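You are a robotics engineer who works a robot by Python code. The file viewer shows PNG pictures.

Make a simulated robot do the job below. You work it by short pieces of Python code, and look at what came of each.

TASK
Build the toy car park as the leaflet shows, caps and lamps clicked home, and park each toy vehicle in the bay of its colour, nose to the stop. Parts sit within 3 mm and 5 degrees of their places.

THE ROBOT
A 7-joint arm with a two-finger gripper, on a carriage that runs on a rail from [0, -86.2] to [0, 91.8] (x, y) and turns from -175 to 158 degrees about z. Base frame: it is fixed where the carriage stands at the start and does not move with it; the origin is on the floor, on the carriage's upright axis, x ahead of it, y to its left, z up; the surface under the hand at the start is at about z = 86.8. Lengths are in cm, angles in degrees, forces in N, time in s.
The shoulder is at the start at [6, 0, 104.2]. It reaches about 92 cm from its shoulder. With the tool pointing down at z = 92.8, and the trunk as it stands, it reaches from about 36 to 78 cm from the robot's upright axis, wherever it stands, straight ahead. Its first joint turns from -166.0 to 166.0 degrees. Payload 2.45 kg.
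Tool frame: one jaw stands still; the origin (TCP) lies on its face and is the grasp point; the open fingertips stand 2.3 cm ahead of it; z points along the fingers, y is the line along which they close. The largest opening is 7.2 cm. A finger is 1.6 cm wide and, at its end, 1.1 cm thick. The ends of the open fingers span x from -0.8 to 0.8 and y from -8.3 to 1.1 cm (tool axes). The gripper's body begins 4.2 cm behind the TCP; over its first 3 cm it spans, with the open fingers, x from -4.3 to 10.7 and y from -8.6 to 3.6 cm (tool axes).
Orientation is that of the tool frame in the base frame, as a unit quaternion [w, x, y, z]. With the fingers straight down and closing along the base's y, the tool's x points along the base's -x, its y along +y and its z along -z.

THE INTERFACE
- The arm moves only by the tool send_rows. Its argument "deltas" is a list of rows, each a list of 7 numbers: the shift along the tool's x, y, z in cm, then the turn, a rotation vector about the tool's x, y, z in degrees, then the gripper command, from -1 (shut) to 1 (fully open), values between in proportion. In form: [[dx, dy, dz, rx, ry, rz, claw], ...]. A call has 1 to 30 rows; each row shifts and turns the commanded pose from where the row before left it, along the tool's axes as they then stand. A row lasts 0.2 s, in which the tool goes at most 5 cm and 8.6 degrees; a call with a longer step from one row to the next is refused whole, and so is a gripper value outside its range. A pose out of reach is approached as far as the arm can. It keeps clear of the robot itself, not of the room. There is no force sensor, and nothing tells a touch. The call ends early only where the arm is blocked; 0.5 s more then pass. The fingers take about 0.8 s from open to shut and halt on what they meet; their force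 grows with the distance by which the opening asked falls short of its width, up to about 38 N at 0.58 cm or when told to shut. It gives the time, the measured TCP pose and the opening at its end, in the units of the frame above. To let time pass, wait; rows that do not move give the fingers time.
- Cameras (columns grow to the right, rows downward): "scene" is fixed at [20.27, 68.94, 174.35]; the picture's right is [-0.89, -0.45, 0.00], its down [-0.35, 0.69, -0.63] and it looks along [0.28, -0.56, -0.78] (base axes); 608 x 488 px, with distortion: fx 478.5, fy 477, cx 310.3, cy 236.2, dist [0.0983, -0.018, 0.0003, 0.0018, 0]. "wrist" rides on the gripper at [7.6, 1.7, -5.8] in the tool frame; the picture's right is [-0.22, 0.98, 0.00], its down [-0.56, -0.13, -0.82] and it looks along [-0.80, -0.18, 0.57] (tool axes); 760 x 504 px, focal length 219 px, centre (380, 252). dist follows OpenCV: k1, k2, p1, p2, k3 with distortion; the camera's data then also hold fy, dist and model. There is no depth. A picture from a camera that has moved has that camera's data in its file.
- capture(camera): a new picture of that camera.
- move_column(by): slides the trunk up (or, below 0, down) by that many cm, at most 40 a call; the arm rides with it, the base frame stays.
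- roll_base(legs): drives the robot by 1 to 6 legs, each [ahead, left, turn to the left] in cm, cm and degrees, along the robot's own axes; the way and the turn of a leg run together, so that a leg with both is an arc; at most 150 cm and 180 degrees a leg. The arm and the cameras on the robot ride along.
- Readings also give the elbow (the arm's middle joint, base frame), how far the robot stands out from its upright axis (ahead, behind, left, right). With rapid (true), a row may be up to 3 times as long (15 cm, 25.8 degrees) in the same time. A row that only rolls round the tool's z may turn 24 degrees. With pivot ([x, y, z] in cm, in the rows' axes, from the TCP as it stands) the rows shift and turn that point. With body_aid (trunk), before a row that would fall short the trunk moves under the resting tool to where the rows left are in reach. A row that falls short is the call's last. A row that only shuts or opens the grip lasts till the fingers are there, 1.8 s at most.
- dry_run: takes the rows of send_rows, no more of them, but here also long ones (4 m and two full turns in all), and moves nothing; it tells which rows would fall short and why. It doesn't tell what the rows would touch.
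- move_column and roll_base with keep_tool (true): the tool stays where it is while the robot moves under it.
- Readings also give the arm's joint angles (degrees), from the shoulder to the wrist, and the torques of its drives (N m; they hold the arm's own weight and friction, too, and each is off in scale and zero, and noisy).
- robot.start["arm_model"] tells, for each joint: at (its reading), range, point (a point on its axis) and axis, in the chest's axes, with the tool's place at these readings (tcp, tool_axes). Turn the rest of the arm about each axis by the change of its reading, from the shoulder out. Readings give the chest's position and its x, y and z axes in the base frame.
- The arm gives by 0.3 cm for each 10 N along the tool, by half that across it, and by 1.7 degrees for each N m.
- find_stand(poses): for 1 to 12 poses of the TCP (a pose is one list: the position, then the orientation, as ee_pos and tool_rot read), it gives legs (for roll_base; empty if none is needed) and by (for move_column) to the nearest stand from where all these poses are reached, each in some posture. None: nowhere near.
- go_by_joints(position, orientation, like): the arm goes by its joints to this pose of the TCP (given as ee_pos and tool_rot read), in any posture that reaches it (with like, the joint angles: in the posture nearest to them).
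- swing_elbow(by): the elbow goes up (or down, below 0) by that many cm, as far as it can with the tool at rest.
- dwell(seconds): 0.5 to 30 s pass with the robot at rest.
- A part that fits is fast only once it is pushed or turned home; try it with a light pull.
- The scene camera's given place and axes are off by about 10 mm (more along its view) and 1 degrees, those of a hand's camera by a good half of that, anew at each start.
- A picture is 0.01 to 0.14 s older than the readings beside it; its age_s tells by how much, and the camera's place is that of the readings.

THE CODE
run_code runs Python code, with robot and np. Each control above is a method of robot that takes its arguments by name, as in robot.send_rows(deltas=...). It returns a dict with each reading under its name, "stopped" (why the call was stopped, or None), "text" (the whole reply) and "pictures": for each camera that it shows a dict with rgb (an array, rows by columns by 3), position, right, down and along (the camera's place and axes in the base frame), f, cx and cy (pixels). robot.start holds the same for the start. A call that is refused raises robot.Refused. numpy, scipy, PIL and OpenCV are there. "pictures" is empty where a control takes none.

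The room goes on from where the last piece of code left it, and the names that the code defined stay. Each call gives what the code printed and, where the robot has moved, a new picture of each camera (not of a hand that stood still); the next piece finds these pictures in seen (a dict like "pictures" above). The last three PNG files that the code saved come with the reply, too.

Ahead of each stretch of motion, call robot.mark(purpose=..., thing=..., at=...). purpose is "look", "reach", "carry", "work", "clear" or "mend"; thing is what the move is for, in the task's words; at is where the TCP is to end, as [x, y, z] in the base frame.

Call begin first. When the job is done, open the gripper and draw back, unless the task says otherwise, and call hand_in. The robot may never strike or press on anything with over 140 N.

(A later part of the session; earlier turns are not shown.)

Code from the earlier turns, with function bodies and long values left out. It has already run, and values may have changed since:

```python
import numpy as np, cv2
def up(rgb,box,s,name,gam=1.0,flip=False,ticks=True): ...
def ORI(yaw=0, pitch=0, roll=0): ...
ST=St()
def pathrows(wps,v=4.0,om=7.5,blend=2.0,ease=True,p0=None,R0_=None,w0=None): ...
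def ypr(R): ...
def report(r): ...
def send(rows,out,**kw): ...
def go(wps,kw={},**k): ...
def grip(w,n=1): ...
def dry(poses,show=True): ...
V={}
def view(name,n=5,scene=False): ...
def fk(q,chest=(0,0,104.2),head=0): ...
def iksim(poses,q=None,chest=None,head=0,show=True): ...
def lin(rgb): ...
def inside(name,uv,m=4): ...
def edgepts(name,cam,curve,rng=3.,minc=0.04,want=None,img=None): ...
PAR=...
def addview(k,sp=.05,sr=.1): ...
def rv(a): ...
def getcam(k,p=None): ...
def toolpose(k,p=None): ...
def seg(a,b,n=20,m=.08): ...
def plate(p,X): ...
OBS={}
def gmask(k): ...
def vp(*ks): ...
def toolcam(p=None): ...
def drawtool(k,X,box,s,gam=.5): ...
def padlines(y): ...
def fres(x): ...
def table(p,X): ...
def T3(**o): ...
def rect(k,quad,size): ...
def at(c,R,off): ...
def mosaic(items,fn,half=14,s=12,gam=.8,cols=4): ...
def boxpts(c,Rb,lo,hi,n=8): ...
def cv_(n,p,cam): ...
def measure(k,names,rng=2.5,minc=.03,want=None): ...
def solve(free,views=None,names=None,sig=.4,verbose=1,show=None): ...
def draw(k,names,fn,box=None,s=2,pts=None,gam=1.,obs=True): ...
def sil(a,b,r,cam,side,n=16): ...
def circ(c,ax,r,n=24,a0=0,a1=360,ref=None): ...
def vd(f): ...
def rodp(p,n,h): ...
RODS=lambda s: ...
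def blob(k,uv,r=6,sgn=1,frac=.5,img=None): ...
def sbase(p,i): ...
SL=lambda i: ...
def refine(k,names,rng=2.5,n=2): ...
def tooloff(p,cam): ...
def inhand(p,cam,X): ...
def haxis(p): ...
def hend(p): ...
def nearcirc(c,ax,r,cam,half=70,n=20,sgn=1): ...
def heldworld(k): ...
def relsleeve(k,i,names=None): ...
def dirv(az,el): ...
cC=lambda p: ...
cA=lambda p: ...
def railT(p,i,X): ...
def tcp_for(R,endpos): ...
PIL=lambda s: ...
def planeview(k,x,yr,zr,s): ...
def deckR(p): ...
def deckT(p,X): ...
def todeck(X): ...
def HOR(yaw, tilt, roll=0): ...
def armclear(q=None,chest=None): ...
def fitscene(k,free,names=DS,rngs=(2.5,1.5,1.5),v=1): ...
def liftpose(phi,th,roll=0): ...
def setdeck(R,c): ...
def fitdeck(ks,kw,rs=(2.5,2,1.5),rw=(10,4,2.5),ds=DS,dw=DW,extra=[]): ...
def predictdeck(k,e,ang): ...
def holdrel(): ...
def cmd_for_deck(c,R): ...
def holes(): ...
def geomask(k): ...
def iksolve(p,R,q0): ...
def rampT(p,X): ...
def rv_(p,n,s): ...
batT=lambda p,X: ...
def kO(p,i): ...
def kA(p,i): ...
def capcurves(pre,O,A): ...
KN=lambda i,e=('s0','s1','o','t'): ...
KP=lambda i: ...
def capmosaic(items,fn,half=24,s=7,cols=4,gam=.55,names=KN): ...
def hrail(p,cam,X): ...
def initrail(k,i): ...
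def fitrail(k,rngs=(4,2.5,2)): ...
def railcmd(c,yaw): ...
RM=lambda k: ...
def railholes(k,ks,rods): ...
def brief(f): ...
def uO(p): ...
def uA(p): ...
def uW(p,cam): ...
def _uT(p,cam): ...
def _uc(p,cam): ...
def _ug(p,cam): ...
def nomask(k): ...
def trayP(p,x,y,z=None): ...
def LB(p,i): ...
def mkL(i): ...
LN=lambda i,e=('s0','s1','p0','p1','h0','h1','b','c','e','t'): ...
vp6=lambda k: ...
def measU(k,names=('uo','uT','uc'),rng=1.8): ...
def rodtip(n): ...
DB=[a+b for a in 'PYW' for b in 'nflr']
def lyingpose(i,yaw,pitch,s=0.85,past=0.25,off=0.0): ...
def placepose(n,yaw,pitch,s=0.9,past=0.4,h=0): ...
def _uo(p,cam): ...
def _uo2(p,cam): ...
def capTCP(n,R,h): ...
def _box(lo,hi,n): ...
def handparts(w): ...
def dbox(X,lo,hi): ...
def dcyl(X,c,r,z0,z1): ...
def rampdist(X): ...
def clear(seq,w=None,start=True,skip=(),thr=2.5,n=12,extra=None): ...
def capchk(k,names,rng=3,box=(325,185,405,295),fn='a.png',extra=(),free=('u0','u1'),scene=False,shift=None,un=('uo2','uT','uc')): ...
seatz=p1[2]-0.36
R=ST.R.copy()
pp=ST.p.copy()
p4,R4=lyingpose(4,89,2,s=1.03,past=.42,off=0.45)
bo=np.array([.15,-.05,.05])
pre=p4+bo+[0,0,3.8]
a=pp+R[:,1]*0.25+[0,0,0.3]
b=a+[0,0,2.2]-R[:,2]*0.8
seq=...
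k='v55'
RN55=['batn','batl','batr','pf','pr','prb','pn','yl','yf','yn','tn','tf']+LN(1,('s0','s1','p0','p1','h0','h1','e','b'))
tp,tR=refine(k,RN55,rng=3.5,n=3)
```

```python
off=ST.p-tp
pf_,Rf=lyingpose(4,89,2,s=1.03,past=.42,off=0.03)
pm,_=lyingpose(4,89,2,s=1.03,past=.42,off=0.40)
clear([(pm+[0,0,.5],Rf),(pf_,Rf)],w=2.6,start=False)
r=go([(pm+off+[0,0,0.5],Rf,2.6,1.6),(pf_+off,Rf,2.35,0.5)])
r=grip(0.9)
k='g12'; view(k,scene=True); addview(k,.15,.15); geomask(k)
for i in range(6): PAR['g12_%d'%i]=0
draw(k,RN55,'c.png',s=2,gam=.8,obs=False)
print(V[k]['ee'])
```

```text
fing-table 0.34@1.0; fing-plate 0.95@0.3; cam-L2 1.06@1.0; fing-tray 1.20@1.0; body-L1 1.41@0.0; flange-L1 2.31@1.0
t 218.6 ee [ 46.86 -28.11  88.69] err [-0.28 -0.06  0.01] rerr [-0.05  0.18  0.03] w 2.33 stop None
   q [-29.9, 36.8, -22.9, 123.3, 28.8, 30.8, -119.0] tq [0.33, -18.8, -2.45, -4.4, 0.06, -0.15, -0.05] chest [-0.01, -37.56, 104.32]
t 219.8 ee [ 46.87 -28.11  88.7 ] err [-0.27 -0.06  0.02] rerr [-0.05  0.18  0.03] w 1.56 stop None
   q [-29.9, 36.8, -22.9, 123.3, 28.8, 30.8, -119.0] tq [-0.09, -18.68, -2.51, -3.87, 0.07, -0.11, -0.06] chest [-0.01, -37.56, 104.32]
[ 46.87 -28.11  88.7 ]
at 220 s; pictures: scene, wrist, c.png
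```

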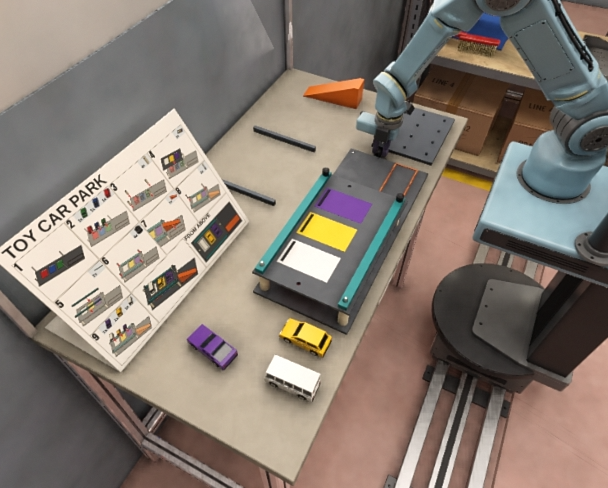

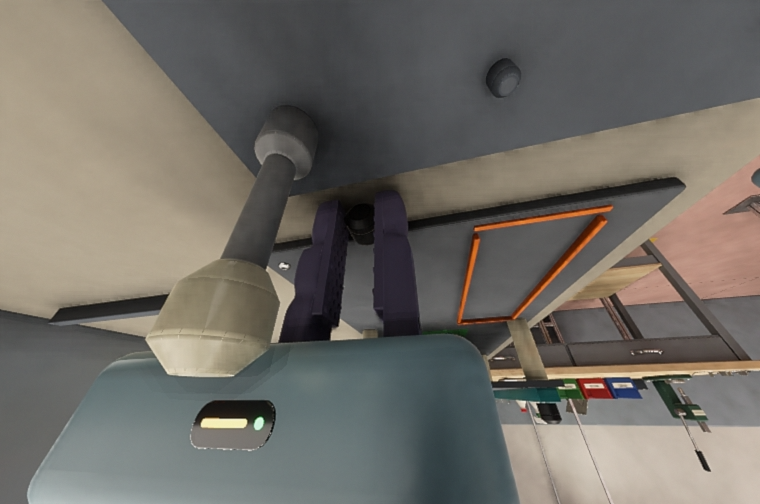

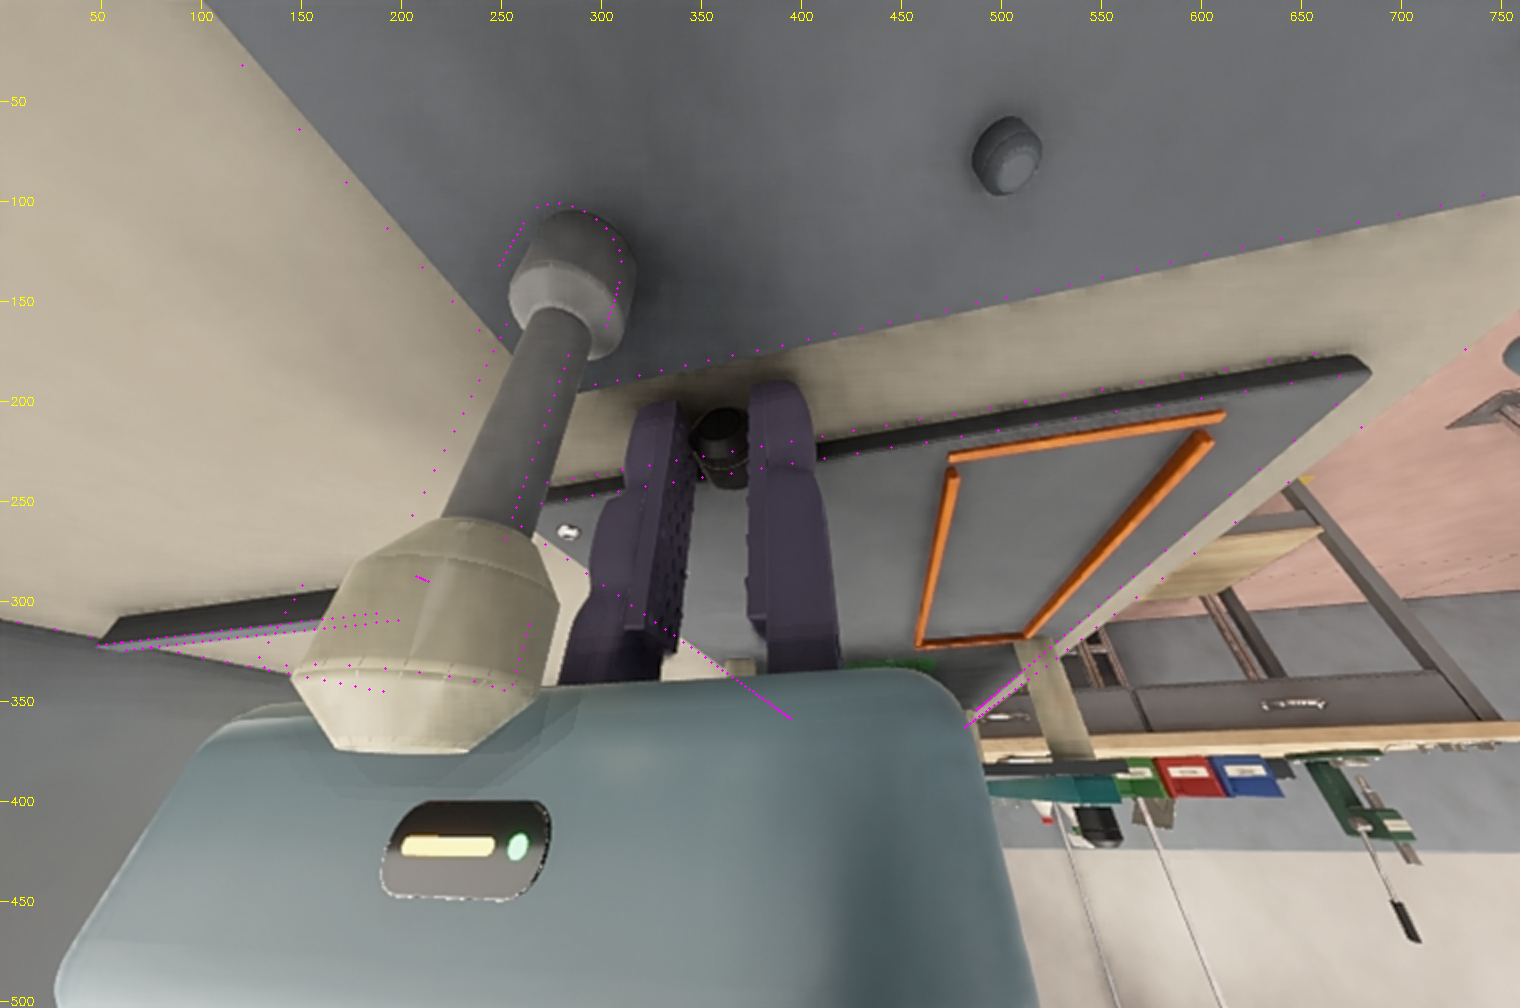

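```python
k='g12'
PAR['g12_0']=0.22;PAR['g12_1']=0.06;PAR['g12_2']=-0.07
N12=['pr','pn','yl','yf','tn']+LN(1,('s0','s1','p0','p1','b'))
tp,tR=refine(k,N12,rng=4,n=4); solve(vp6(k),views=[k],verbose=2)
u=(kO(PAR,4)-tp)@tR; a=kA(PAR,4)@tR; print('cap in tool',u,a)
PAR.update(u0=u[0],u1=-0.79,u2=u[2],ua=88.0,ub=0.0)
draw(k,['uo2','uT','uc'],'c.png',box=(325,185,395,255),s=12,gam=.55,obs=False)
for _ in range(3):
    measU(k,('uo2','uT','uc'),rng=2.5); solve(['u0','u1'],views=[k],names=['uo2','uT','uc'],verbose=2 if _==2 else 0)
sv=dict(PAR); solve(['u0','u1','ua'],views=[k],names=['uo2','uT','uc'],verbose=2); PAR.update(sv)
draw(k,['uo2','uT','uc'],'a.png',box=(325,185,395,255),s=12,gam=.55)
draw(k,N12,'b.png',s=2,gam=.8)
```

```text
g12_0=0.21(0.01) g12_1=-0.12(0.01) g12_2=0.04(0.01) g12_3=-0.10(0.05) g12_4=0.18(0.05) g12_5=0.09(0.04)
g12 TCP [ 46.93 -28.02  88.65] -cmd [-0.21  0.03 -0.03] rot [-0.12  0.35  0.21]
g12_0=0.21(0.01) g12_1=-0.12(0.01) g12_2=0.04(0.01) g12_3=-0.10(0.05) g12_4=0.18(0.05) g12_5=0.09(0.04)
  g12 pr:-0.5/8 pn:-0.1/31 yl:0.2/25 yf:0.0/7 tn:0.2/17 L1s0:0.7/7 L1s1:-1.1/5 L1p0:0.2/11 L1p1:-0.8/12 L1b:0.1/6
cap in tool [-0.99 -0.65  1.85] [ 1.   -0.08 -0.03]
u0=-1.24(0.01) u1=-0.79(0.01)
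  g12 uo2:0.1/10 uT:-0.4/8 uc:-0.1/5
u0=-1.21(0.02) u1=-0.78(0.01) ua=86.99(0.55)
  g12 uo2:-0.1/10 uT:-0.3/8 uc:0.0/5
at 220 s; pictures: c.png, a.png, b.png
```

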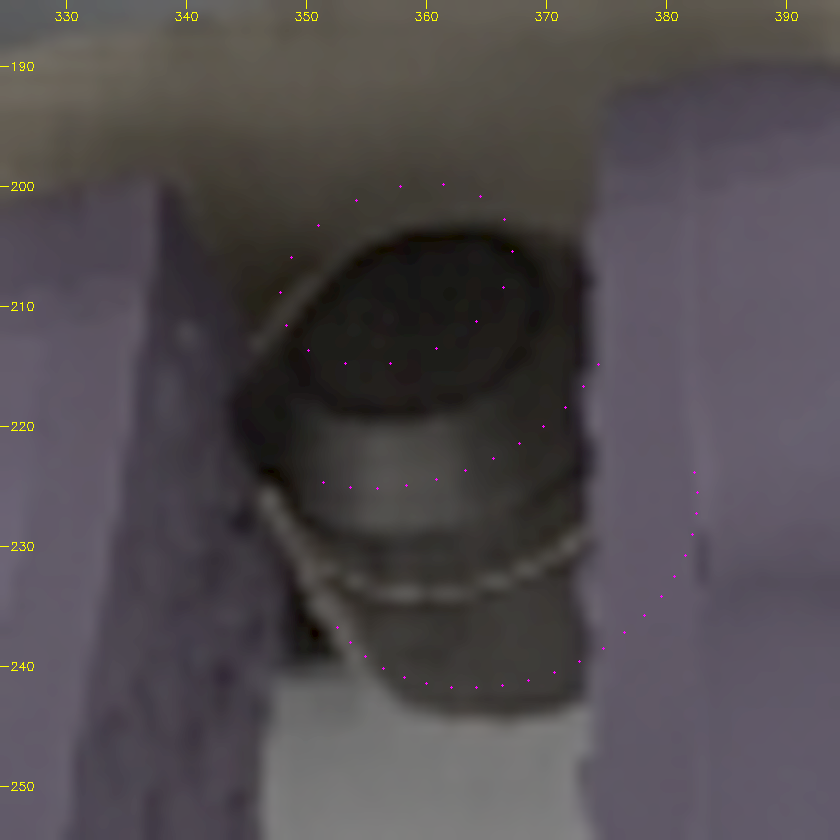

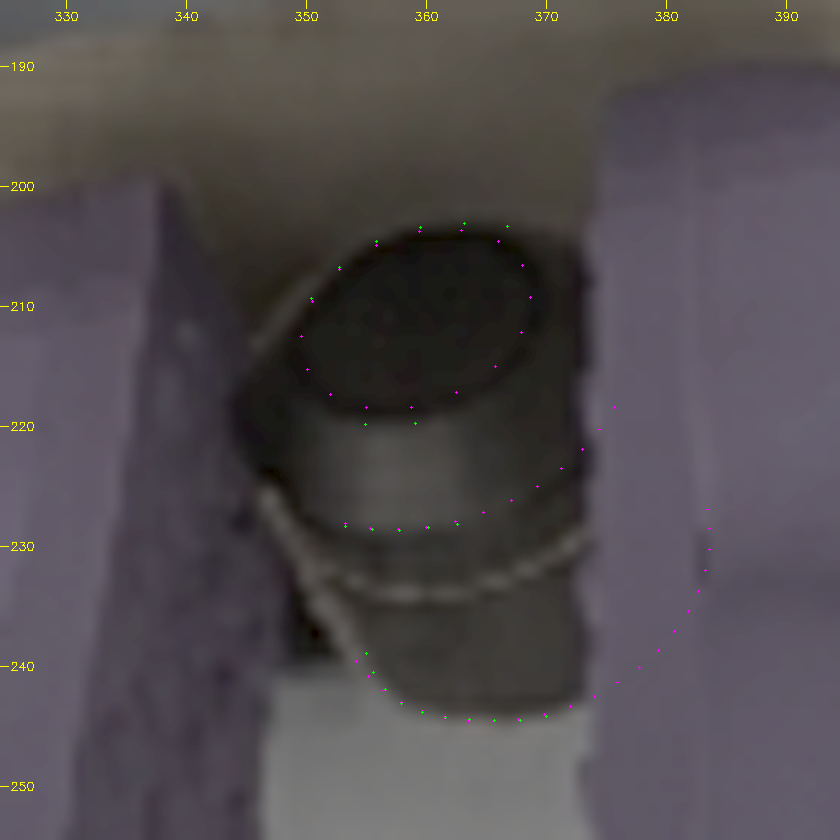

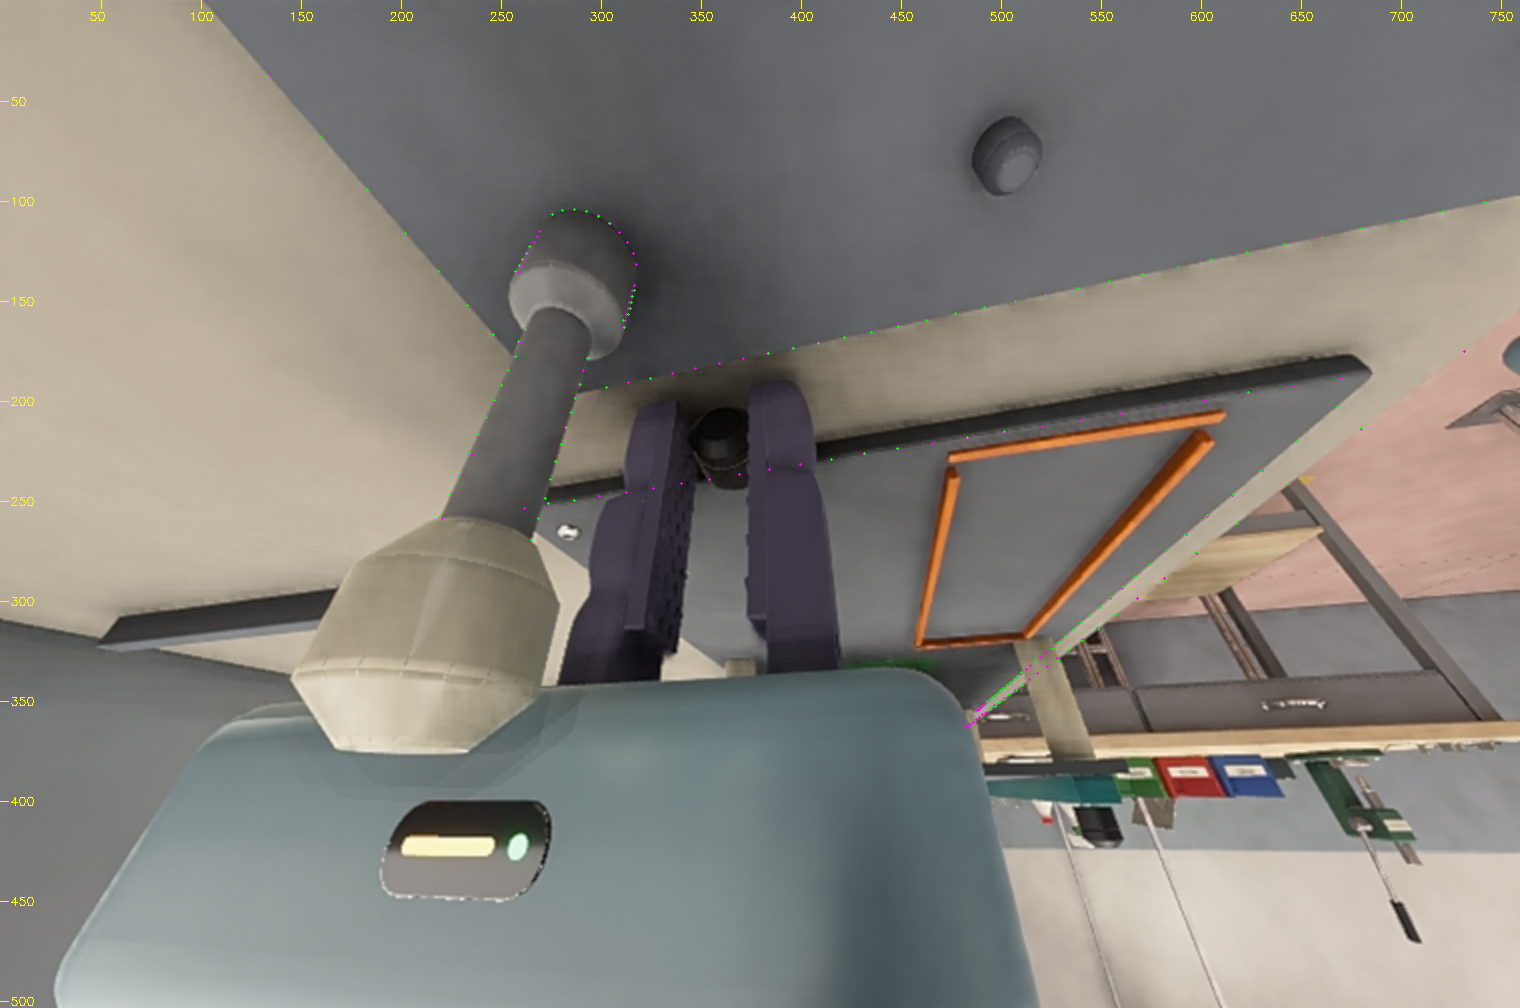

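```python
PAR.update(u0=-1.21,u1=-0.78,u2=1.82,ua=87.5)
Rp=ORI(175,-87.5); bo=np.array([.25,-.1,.05])
hov=capTCP('D',Rp,2.6)+bo; print(hov,Rp@uA(PAR))
seq=[(ST.p+[0,0.1,6.5],ST.R,None),((44,-18,101),ORI(105,-8),None),((37,4,103.5),ORI(140,-45),None),(hov+[-1,-3,2.2],ORI(168,-79),None),(hov,Rp,None)]
iksim([s[:2] for s in seq]+[(hov-[0,0,3],Rp)]); clear(seq+[(hov-[0,0,2.6],Rp)],skip=('capD',))
```

```text
[33.85 22.06 98.74] [-0.  0.  1.]
[ 47.14 -27.95  95.18] [89.  2. -0.] q [ -36.   30.  -30.  121.   18.   41. -115.] elb [ 26. -26. 138.] err 0.0 
[ 44. -18. 101.] [105.  -8.   0.] q [ -59.   26.  -37.  116.   -3.   52. -102.] elb [ 18. -21. 139.] err 0.0 
[ 37.    4.  103.5] [140. -45.   0.] q [-95.  44. -45.  95. -37.  70. -91.] elb [  6.  -7. 132.] err 0.0 
[ 32.85  19.06 100.94] [168. -79.   0.] q [-109.   67.  -54.   80.  -56.   65.  -81.] elb [ -3.  -0. 118.] err 0.0 
[33.85 22.06 98.74] [175. -88.   0.] q [-109.   75.  -57.   77.  -60.   60.  -73.] elb [ -4.   1. 113.] err 0.0 
[33.85 22.06 95.74] [175. -88.   0.] q [-108.   78.  -56.   76.  -60.   60.  -71.] elb [ -4.   2. 111.] err 0.0 
fing-table 0.31@0.0; fing-railN 0.44@6.0; cam-L2 0.75@0.0; fing-plate 0.95@0.0; fing-tray 1.21@0.0; body-L1 1.46@0.0; fing-deck 1.63@6.0; flange-L1 2.28@0.0; cam-L1 2.36@0.0
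at 220 s; pictures: none, as the robot has not moved
```

```python
robot.mark(purpose='carry',thing='cap',at=list(np.round(hov-[0,0,2.6],2)))
r=go(seq)
k='v56'; view(k,scene=True); V['S17']=dict(rgb=V[k]['scene']); addview(k,.15,.15); geomask(k)
draw(k,DB+['dl','df','dlb','dn','dnb','lh1','lh2','tipD','tipB','pn','pl','tn','uo2','uT'],'a.png',s=2,obs=False,gam=.8)
up(V[k]['scene'],(250,180,560,440),3,'b.png',gam=.8)
```

```text
t 224.5 ee [33.64 22.07 98.53] err [-0.21  0.01 -0.21] rerr [ 0.13 -0.07  0.05] w 1.56 stop None
   q [-104.3, 69.9, -45.3, 77.0, -76.2, 68.2, -68.7] tq [-0.57, -27.16, -8.35, -4.94, -0.75, 0.36, 0.09] chest [-0.03, -37.51, 104.56]
at 224 s; pictures: scene, wrist, a.png, b.png
```

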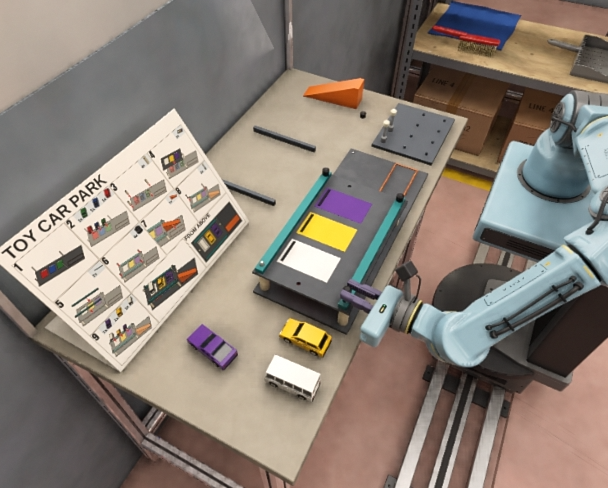

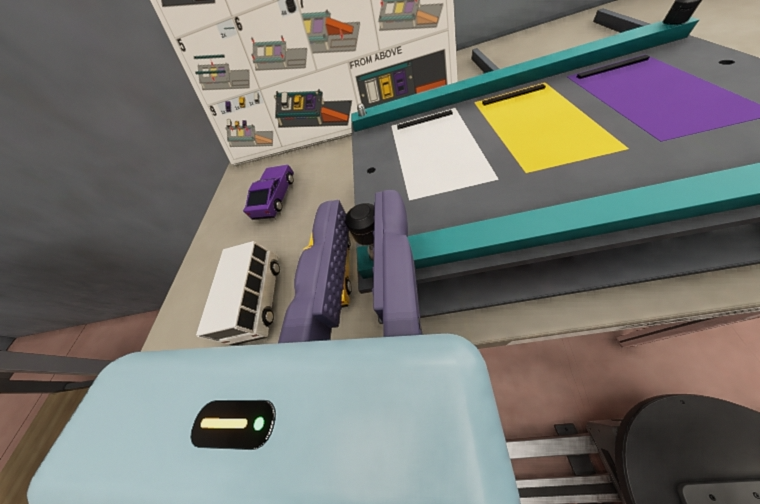

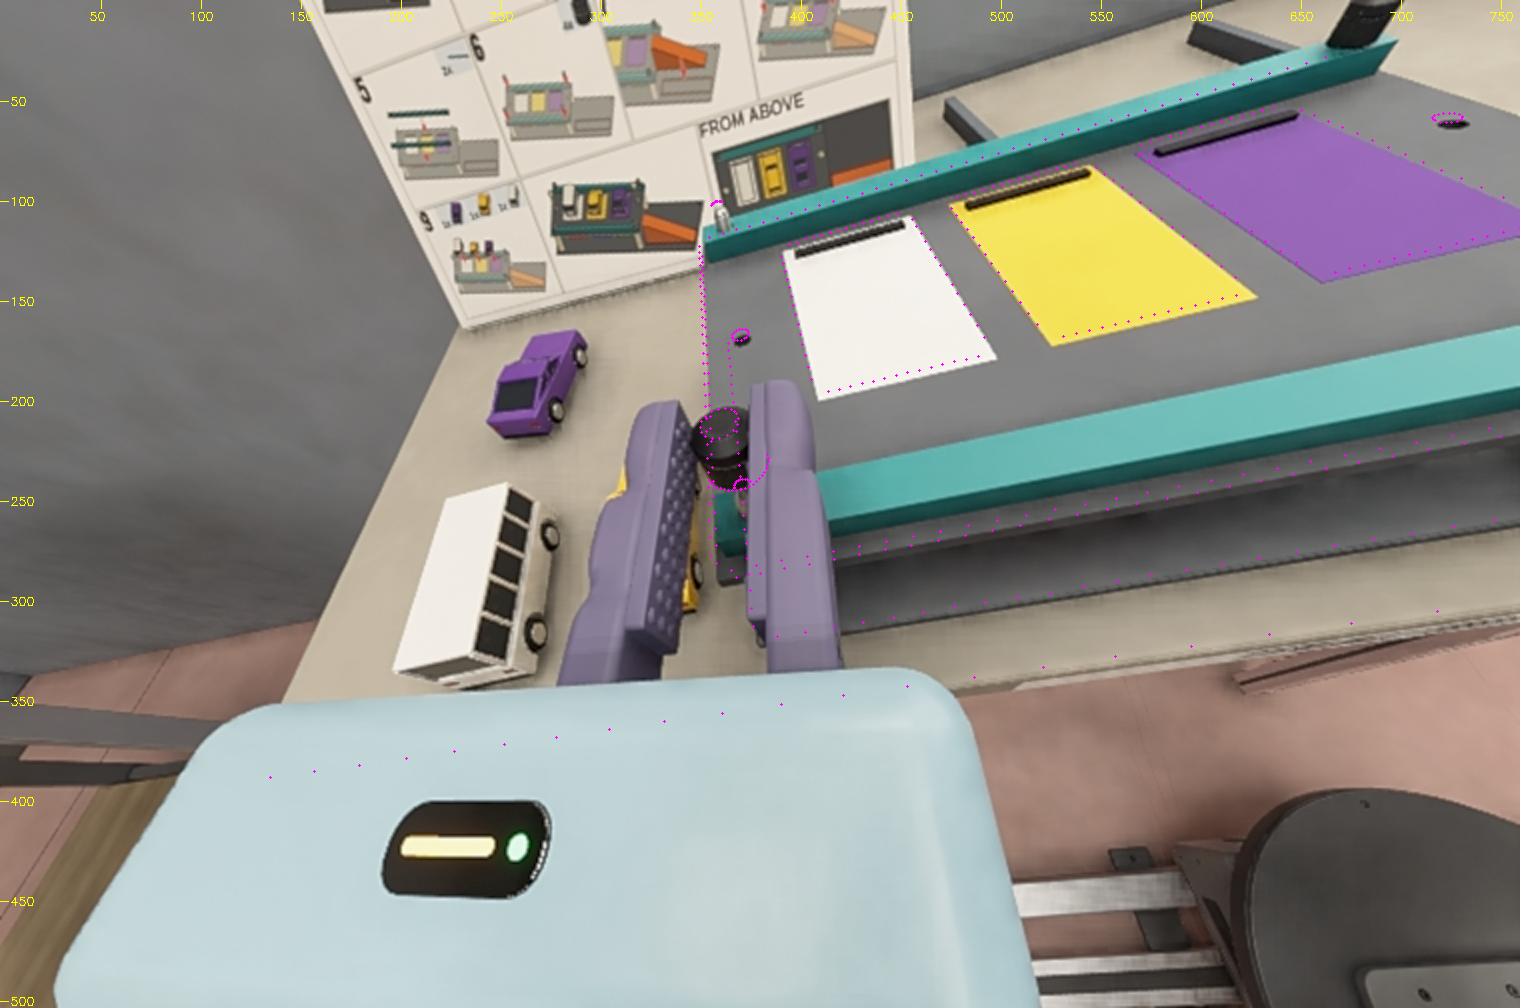

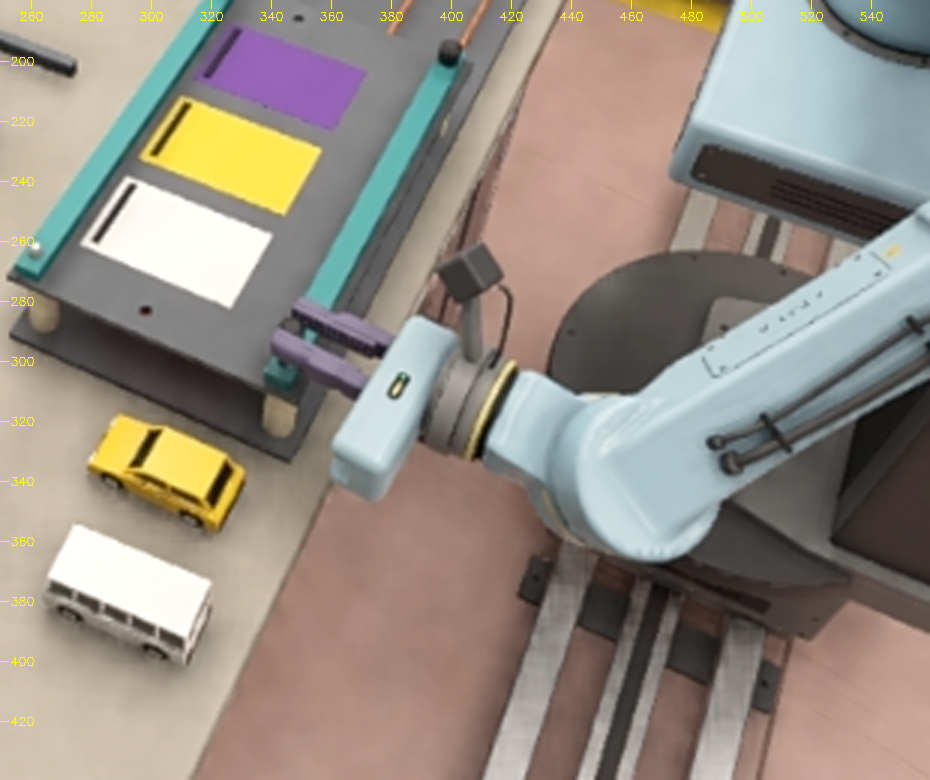

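```python
k='v56'
addview(k,.25,.25)
N0=[n for n in DB if n[1]!='f']
tp,tR=refine(k,N0,rng=5,n=3)
RN56=DB+['dl','lh1','lh2','tipB','pnb']
tp,tR=refine(k,RN56,rng=2,n=2); solve(vp6(k),views=[k],verbose=2)
print('ee',V[k]['ee'])
for _ in range(3):
    measU(k,('uo2','uT','uc'),rng=2.0); solve(['u0','u1'],views=[k],names=['uo2','uT','uc'],verbose=2 if _==2 else 0)
O,A=uW(PAR,getcam(k)); print('cap bottom',O,A,'rod',rodtip('D'))
sv=dict(PAR); solve(['u0','u1','ua'],views=[k],names=['uo2','uT','uc'],verbose=2); print(uW(PAR,getcam(k))); PAR.update(sv)
draw(k,['tipD','upD0','upD1','uo2','uT','uc','dl','dn','dnb'],'a.png',box=(325,185,405,315),s=9,gam=.6)
draw(k,RN56+['dn','dnb','pn'],'b.png',box=(330,0,760,340),s=3.5,gam=.8)
```

```text
v56_0=0.23(0.04) v56_1=0.09(0.03) v56_2=0.10(0.04) v56_3=-0.02(0.06) v56_4=-0.08(0.11) v56_5=-0.01(0.08)
v56 TCP [33.66 22.08 98.44] -cmd [-0.19  0.02 -0.3 ] rot [-0.02 -0.01  0.15]
v56_0=0.08(0.02) v56_1=0.03(0.02) v56_2=0.07(0.02) v56_3=0.17(0.03) v56_4=-0.50(0.05) v56_5=0.17(0.05)
v56 TCP [33.57 22.06 98.45] -cmd [-0.29 -0.   -0.29] rot [ 0.16 -0.44  0.33]
v56_0=0.08(0.02) v56_1=0.02(0.02) v56_2=0.07(0.02) v56_3=0.17(0.03) v56_4=-0.50(0.05) v56_5=0.17(0.05)
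  v56 Pn:0.1/11 Pl:-0.9/14 Pr:-0.0/12 Yn:-0.1/14 Yl:0.1/14 Yr:-0.3/14 Wn:0.0/14 Wl:0.4/12 Wr:-0.2/14 Pf:-0.1/14 Yf:0.4/14 Wf:0.4/14 dl:0.2/26 lh1:0.0/16 lh2:0.2/16 tipB:0.5/12 pnb:-1.3/19
ee [33.64 22.07 98.53]
u0=-1.19(0.01) u1=-0.76(0.01)
  v56 uo2:0.1/10 uT:-0.1/14 uc:-0.0/8
cap bottom [35.4  22.68 97.19] [-0.01 -0.    1.  ] rod [35.43 22.78 95.76]
u0=-1.18(0.02) u1=-0.76(0.01) ua=87.01(0.51)
  v56 uo2:0.0/10 uT:-0.1/14 uc:0.0/8
(array([35.4 , 22.68, 97.21]), array([-0.02, -0.  ,  1.  ]))
at 224 s; pictures: a.png, b.png
```

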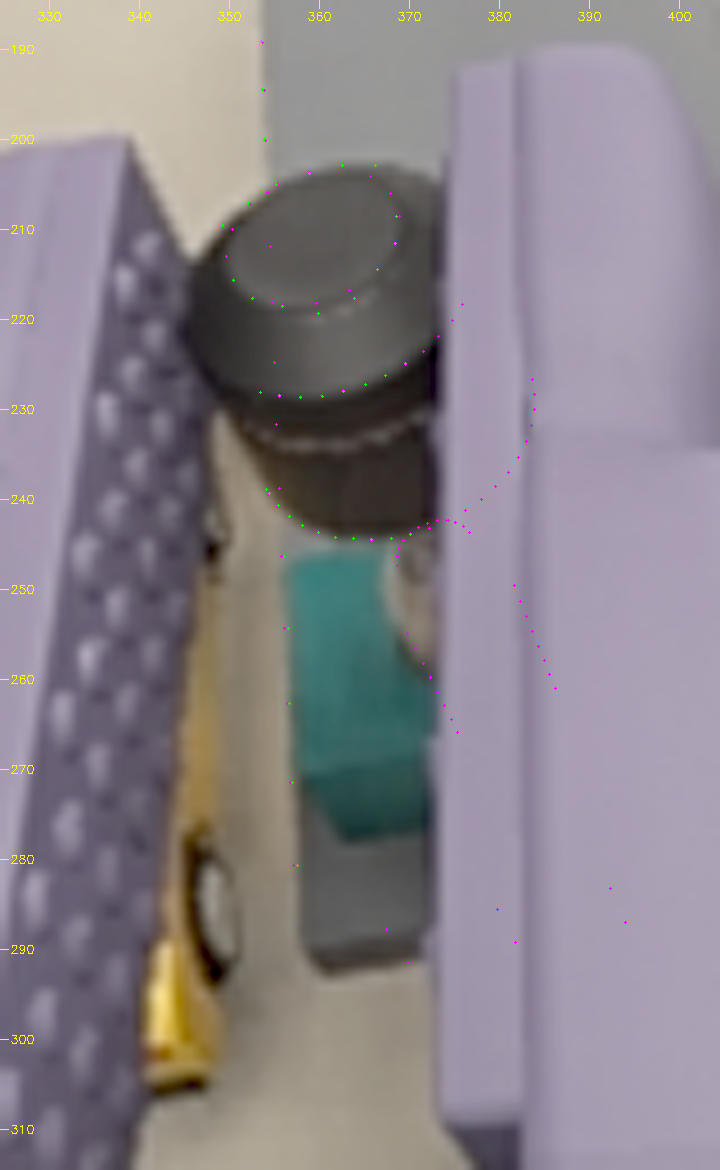

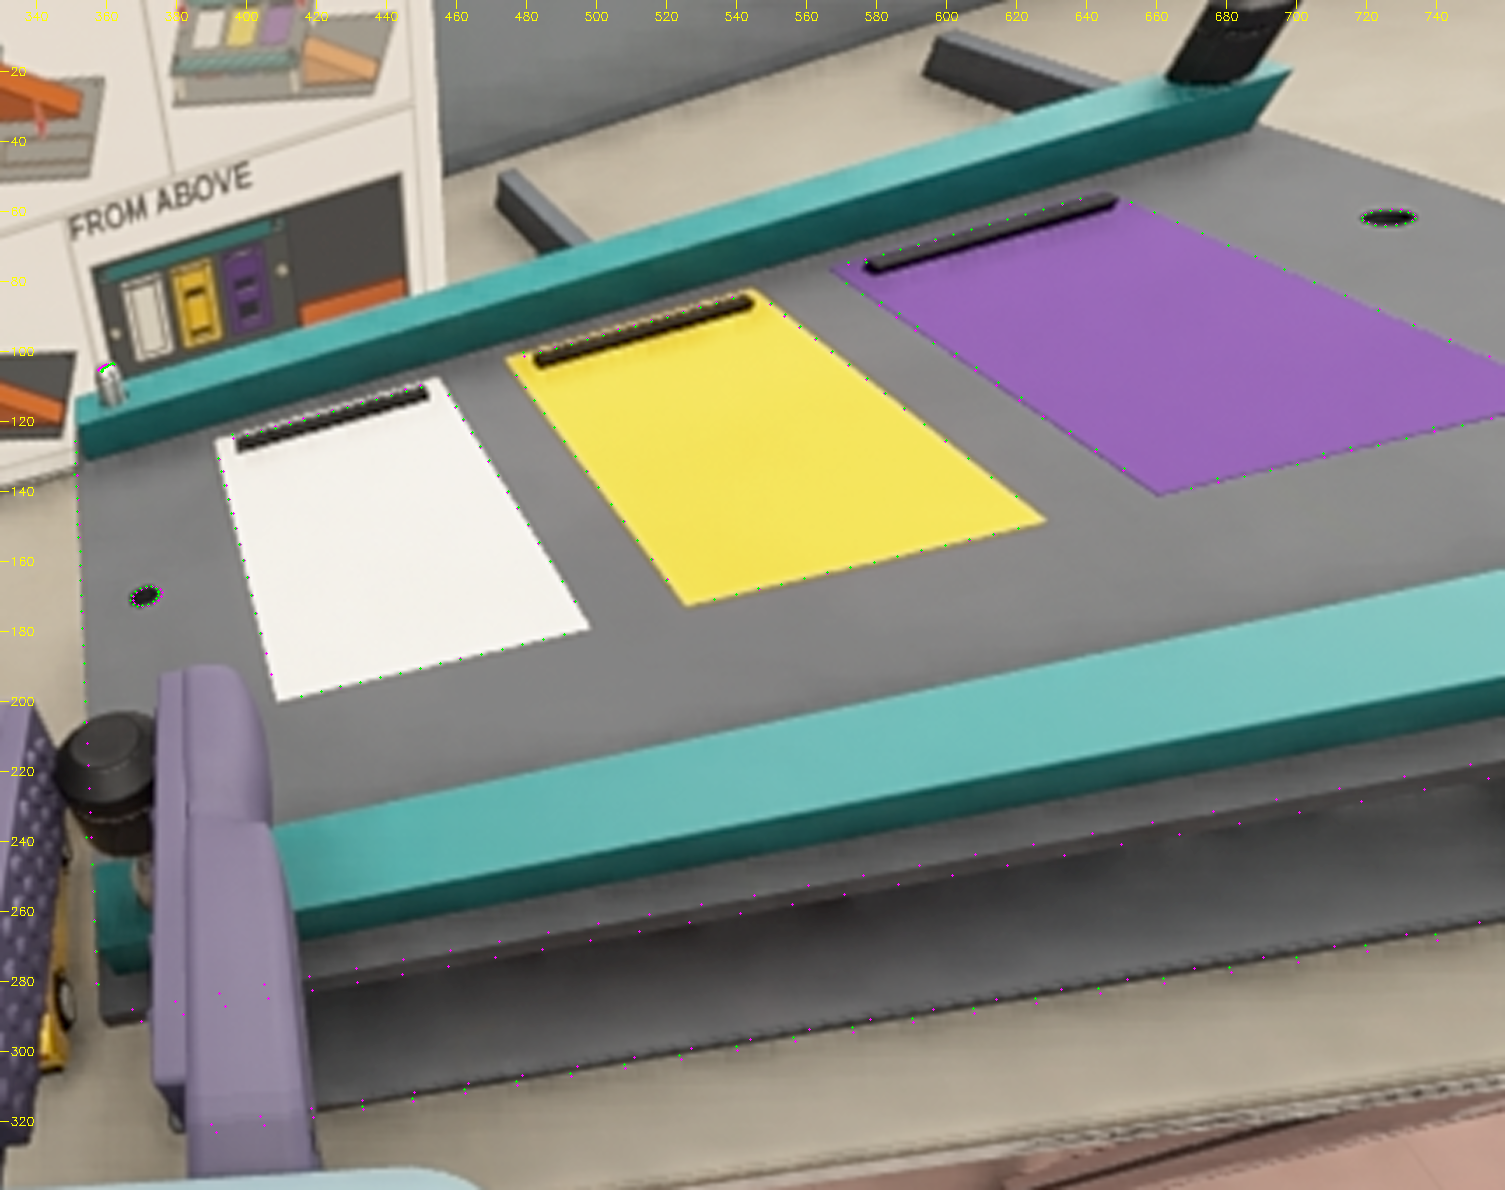

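```python
for key in [x for x in OBS if x[0]==k and x[1] in('Pf','Yf','Wf','pnb')]: OBS.pop(key)
RN56=N0+['dl','lh1','lh2','tipB','tf','batn','tl','dr']
tp,tR=refine(k,RN56,rng=2,n=3); solve(vp6(k),views=[k],verbose=2)
O,A=uW(PAR,getcam(k)); print('cap bottom',O,A,'rod',rodtip('D'))
draw(k,['tipD','upD0','upD1','dl','dn','dnb'],'a.png',box=(335,225,405,305),s=12,gam=.6)
draw(k,RN56+['dn','dnb','pn'],'b.png',s=2,gam=.8)
```

```text
v56_0=0.16(0.01) v56_1=0.06(0.02) v56_2=0.15(0.01) v56_3=0.10(0.02) v56_4=-0.16(0.03) v56_5=0.07(0.04)
v56 TCP [33.6  22.07 98.49] -cmd [-0.25  0.01 -0.25] rot [ 0.09 -0.1   0.23]
v56_0=0.16(0.01) v56_1=0.06(0.02) v56_2=0.15(0.01) v56_3=0.10(0.02) v56_4=-0.16(0.03) v56_5=0.07(0.04)
  v56 Pn:0.1/11 Pl:-1.0/14 Pr:-0.1/13 Yn:-0.1/14 Yl:0.1/14 Yr:-0.3/14 Wn:-0.0/14 Wl:0.3/12 Wr:-0.2/14 dl:-0.0/26 lh1:-0.1/16 lh2:0.2/16 tipB:1.3/12 uo2:0.1/10 uT:-0.1/14 uc:-0.0/8 tf:-0.1/19 tl:-0.2/25 dr:0.2/9
cap bottom [35.43 22.69 97.23] [-0. -0.  1.] rod [35.43 22.78 95.76]
at 224 s; pictures: a.png, b.png
```

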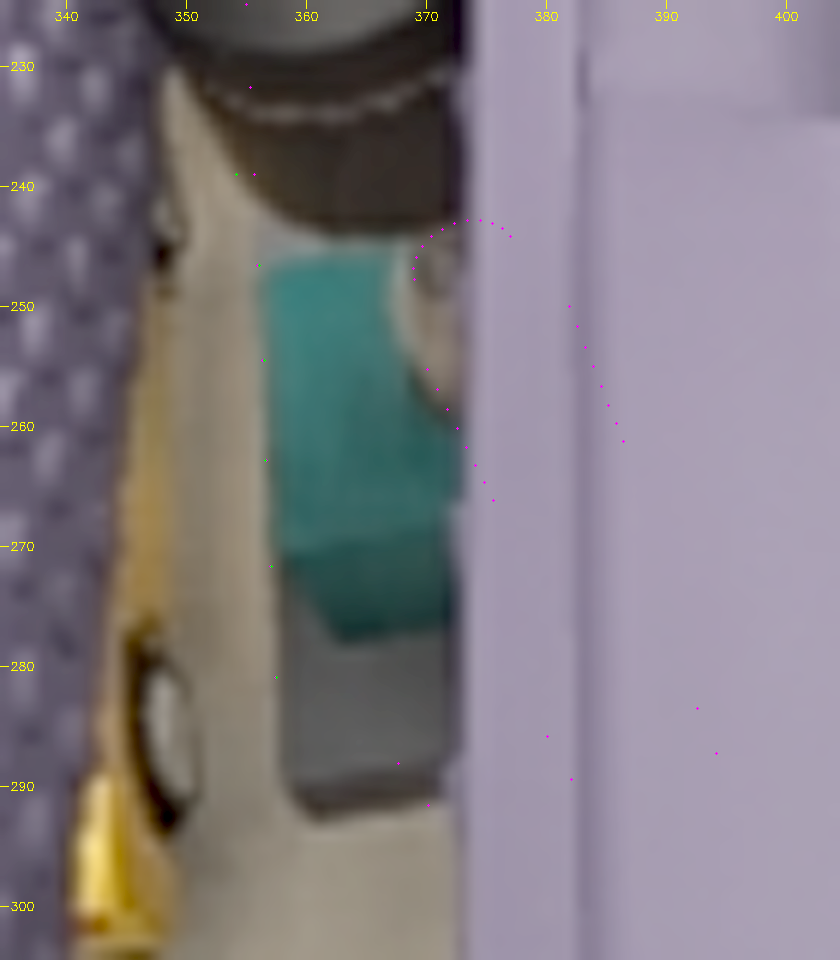

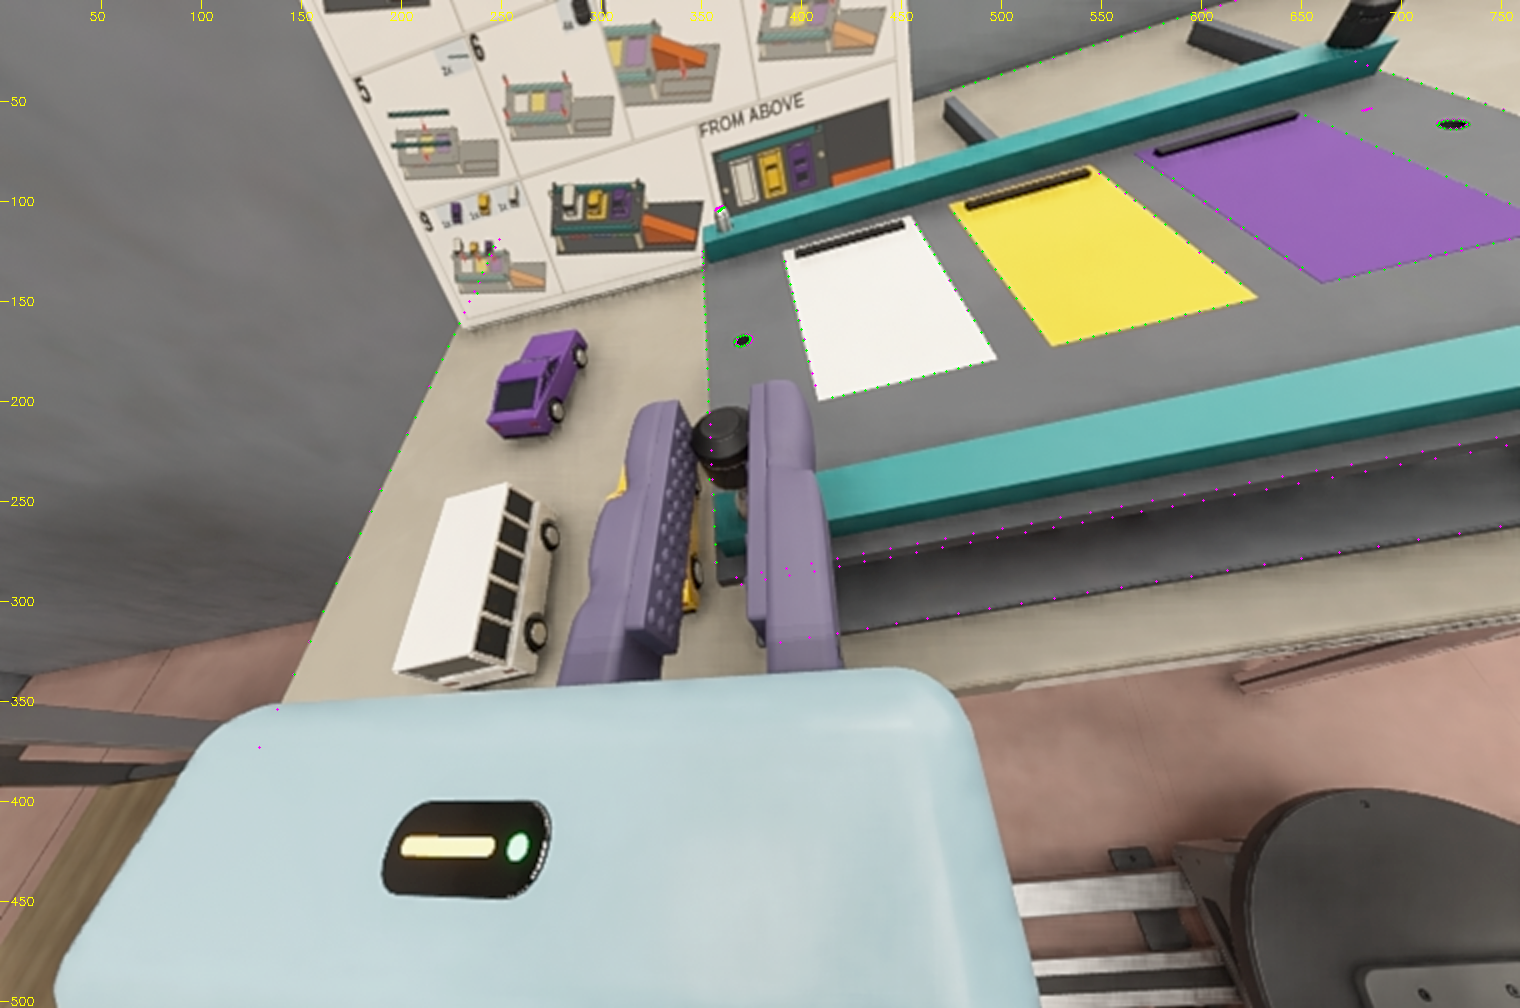

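```python
p0=ST.p.copy(); R=ST.R.copy()
d=np.array([0.0,0.11,0])
r=go([(p0+d-[0,0,1.05],R,None,0.7),(p0+d-[0,0,1.98],R,None,0.3)])
O=capchk('v57',RN56,rng=4,shift=(0.1,0.05,0.08))
```

```text
t 225.9 ee [33.44 22.26 96.74] err [-0.41  0.09 -0.02] rerr [ 0.13 -0.07  0.05] w 1.56 stop None
   q [-103.9, 71.8, -44.7, 76.1, -75.9, 68.4, -67.5] tq [-0.37, -27.33, -7.65, -4.28, -0.59, 0.42, 0.12] chest [-0.03, -37.51, 104.56]
v57_0=-0.01(0.01) v57_1=0.13(0.02) v57_2=-0.04(0.01) v57_3=0.17(0.02) v57_4=-0.14(0.03) v57_5=0.03(0.04)
v57 TCP [33.58 22.17 96.59] -cmd [-0.27  0.   -0.17] rot [ 0.18 -0.2   0.23]
v57_0=-0.01(0.01) v57_1=0.13(0.02) v57_2=-0.04(0.01) v57_3=0.17(0.02) v57_4=-0.14(0.03) v57_5=0.03(0.04)
  v57 Pn:-1.0/7 Pl:-0.9/14 Yn:-0.0/14 Yl:0.1/14 Yr:-0.3/14 Wn:-0.0/14 Wl:0.2/14 Wr:-0.2/14 dl:-0.0/22 lh1:0.5/7 lh2:0.1/16 tipB:1.3/12 tf:-0.1/13 batn:0.1/5 tl:-0.1/25 dr:0.4/4 Pr:-0.1/9
u0=-1.19(0.01) u1=-0.77(0.01)
  v57 uo2:0.3/10 uT:-0.2/14 uc:-0.1/9
cap bottom [35.41 22.8  95.33] axis [-0. -0.  1.] ee [33.44 22.26 96.74]
at 226 s; pictures: scene, wrist, a.png
```

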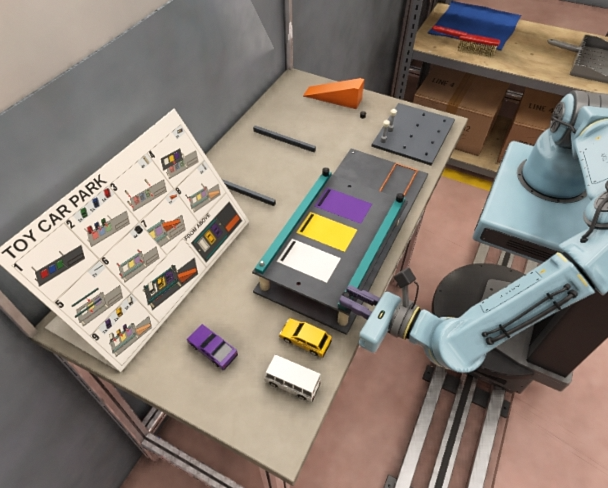

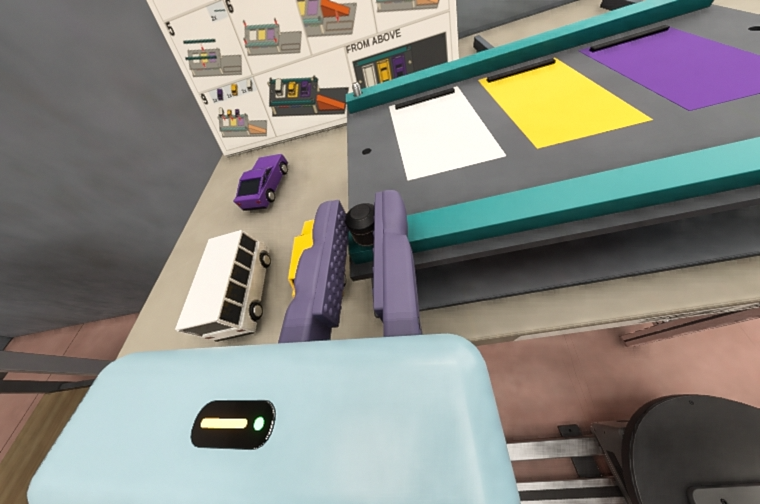

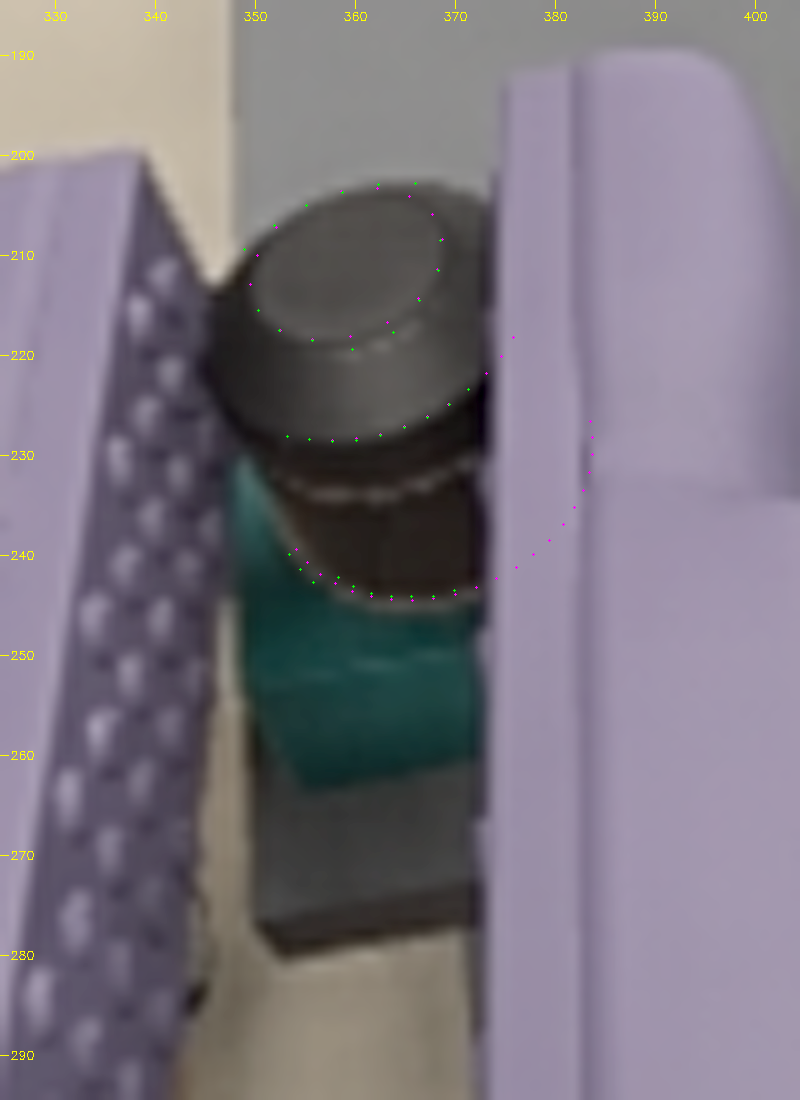

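```python
p1=ST.p.copy()
robot.mark(purpose='work',thing='cap',at=list(np.round(p1-[0,0,.45],2)))
r=go([(p1+[0.02,0,-0.85],R,None,0.22)])
O=capchk('v58',RN56,rng=4,free=('u0','u1','ua'),shift=(0.05,0.08,0.0))
```

```text
t 227.2 ee [33.62 22.2  96.21] err [-0.25  0.03  0.3 ] rerr [ 0.36 -0.49  0.29] w 1.56 stop None
   q [-103.9, 72.5, -44.8, 75.8, -76.1, 68.7, -67.0] tq [0.16, -22.62, -3.79, -2.96, 0.66, -0.21, 0.0] chest [-0.05, -37.54, 104.57]
v58_0=0.11(0.01) v58_1=0.02(0.02) v58_2=0.02(0.01) v58_3=0.13(0.02) v58_4=-0.10(0.02) v58_5=0.02(0.05)
v58 TCP [33.62 22.19 96.18] -cmd [-0.25  0.02  0.27] rot [ 0.44 -0.68  0.18]
v58_0=0.11(0.01) v58_1=0.02(0.02) v58_2=0.02(0.01) v58_3=0.13(0.02) v58_4=-0.10(0.02) v58_5=0.02(0.05)
  v58 Pn:-0.1/6 Pl:-0.8/14 Pr:0.1/9 Yn:0.0/14 Yl:0.1/14 Yr:-0.2/14 Wn:-0.1/14 Wl:0.1/14 Wr:-0.2/14 dl:-0.0/22 lh2:0.1/16 tipB:1.1/12 tf:-0.0/13 tl:-0.1/22
u0=-1.17(0.02) u1=-0.76(0.01) ua=86.64(0.54)
  v58 uo2:-0.1/10 uT:-0.1/14 uc:0.0/8
cap bottom [35.46 22.8  94.96] axis [-0.03 -0.01  1.  ] ee [33.62 22.2  96.21]
at 227 s; pictures: scene, wrist, a.png
```

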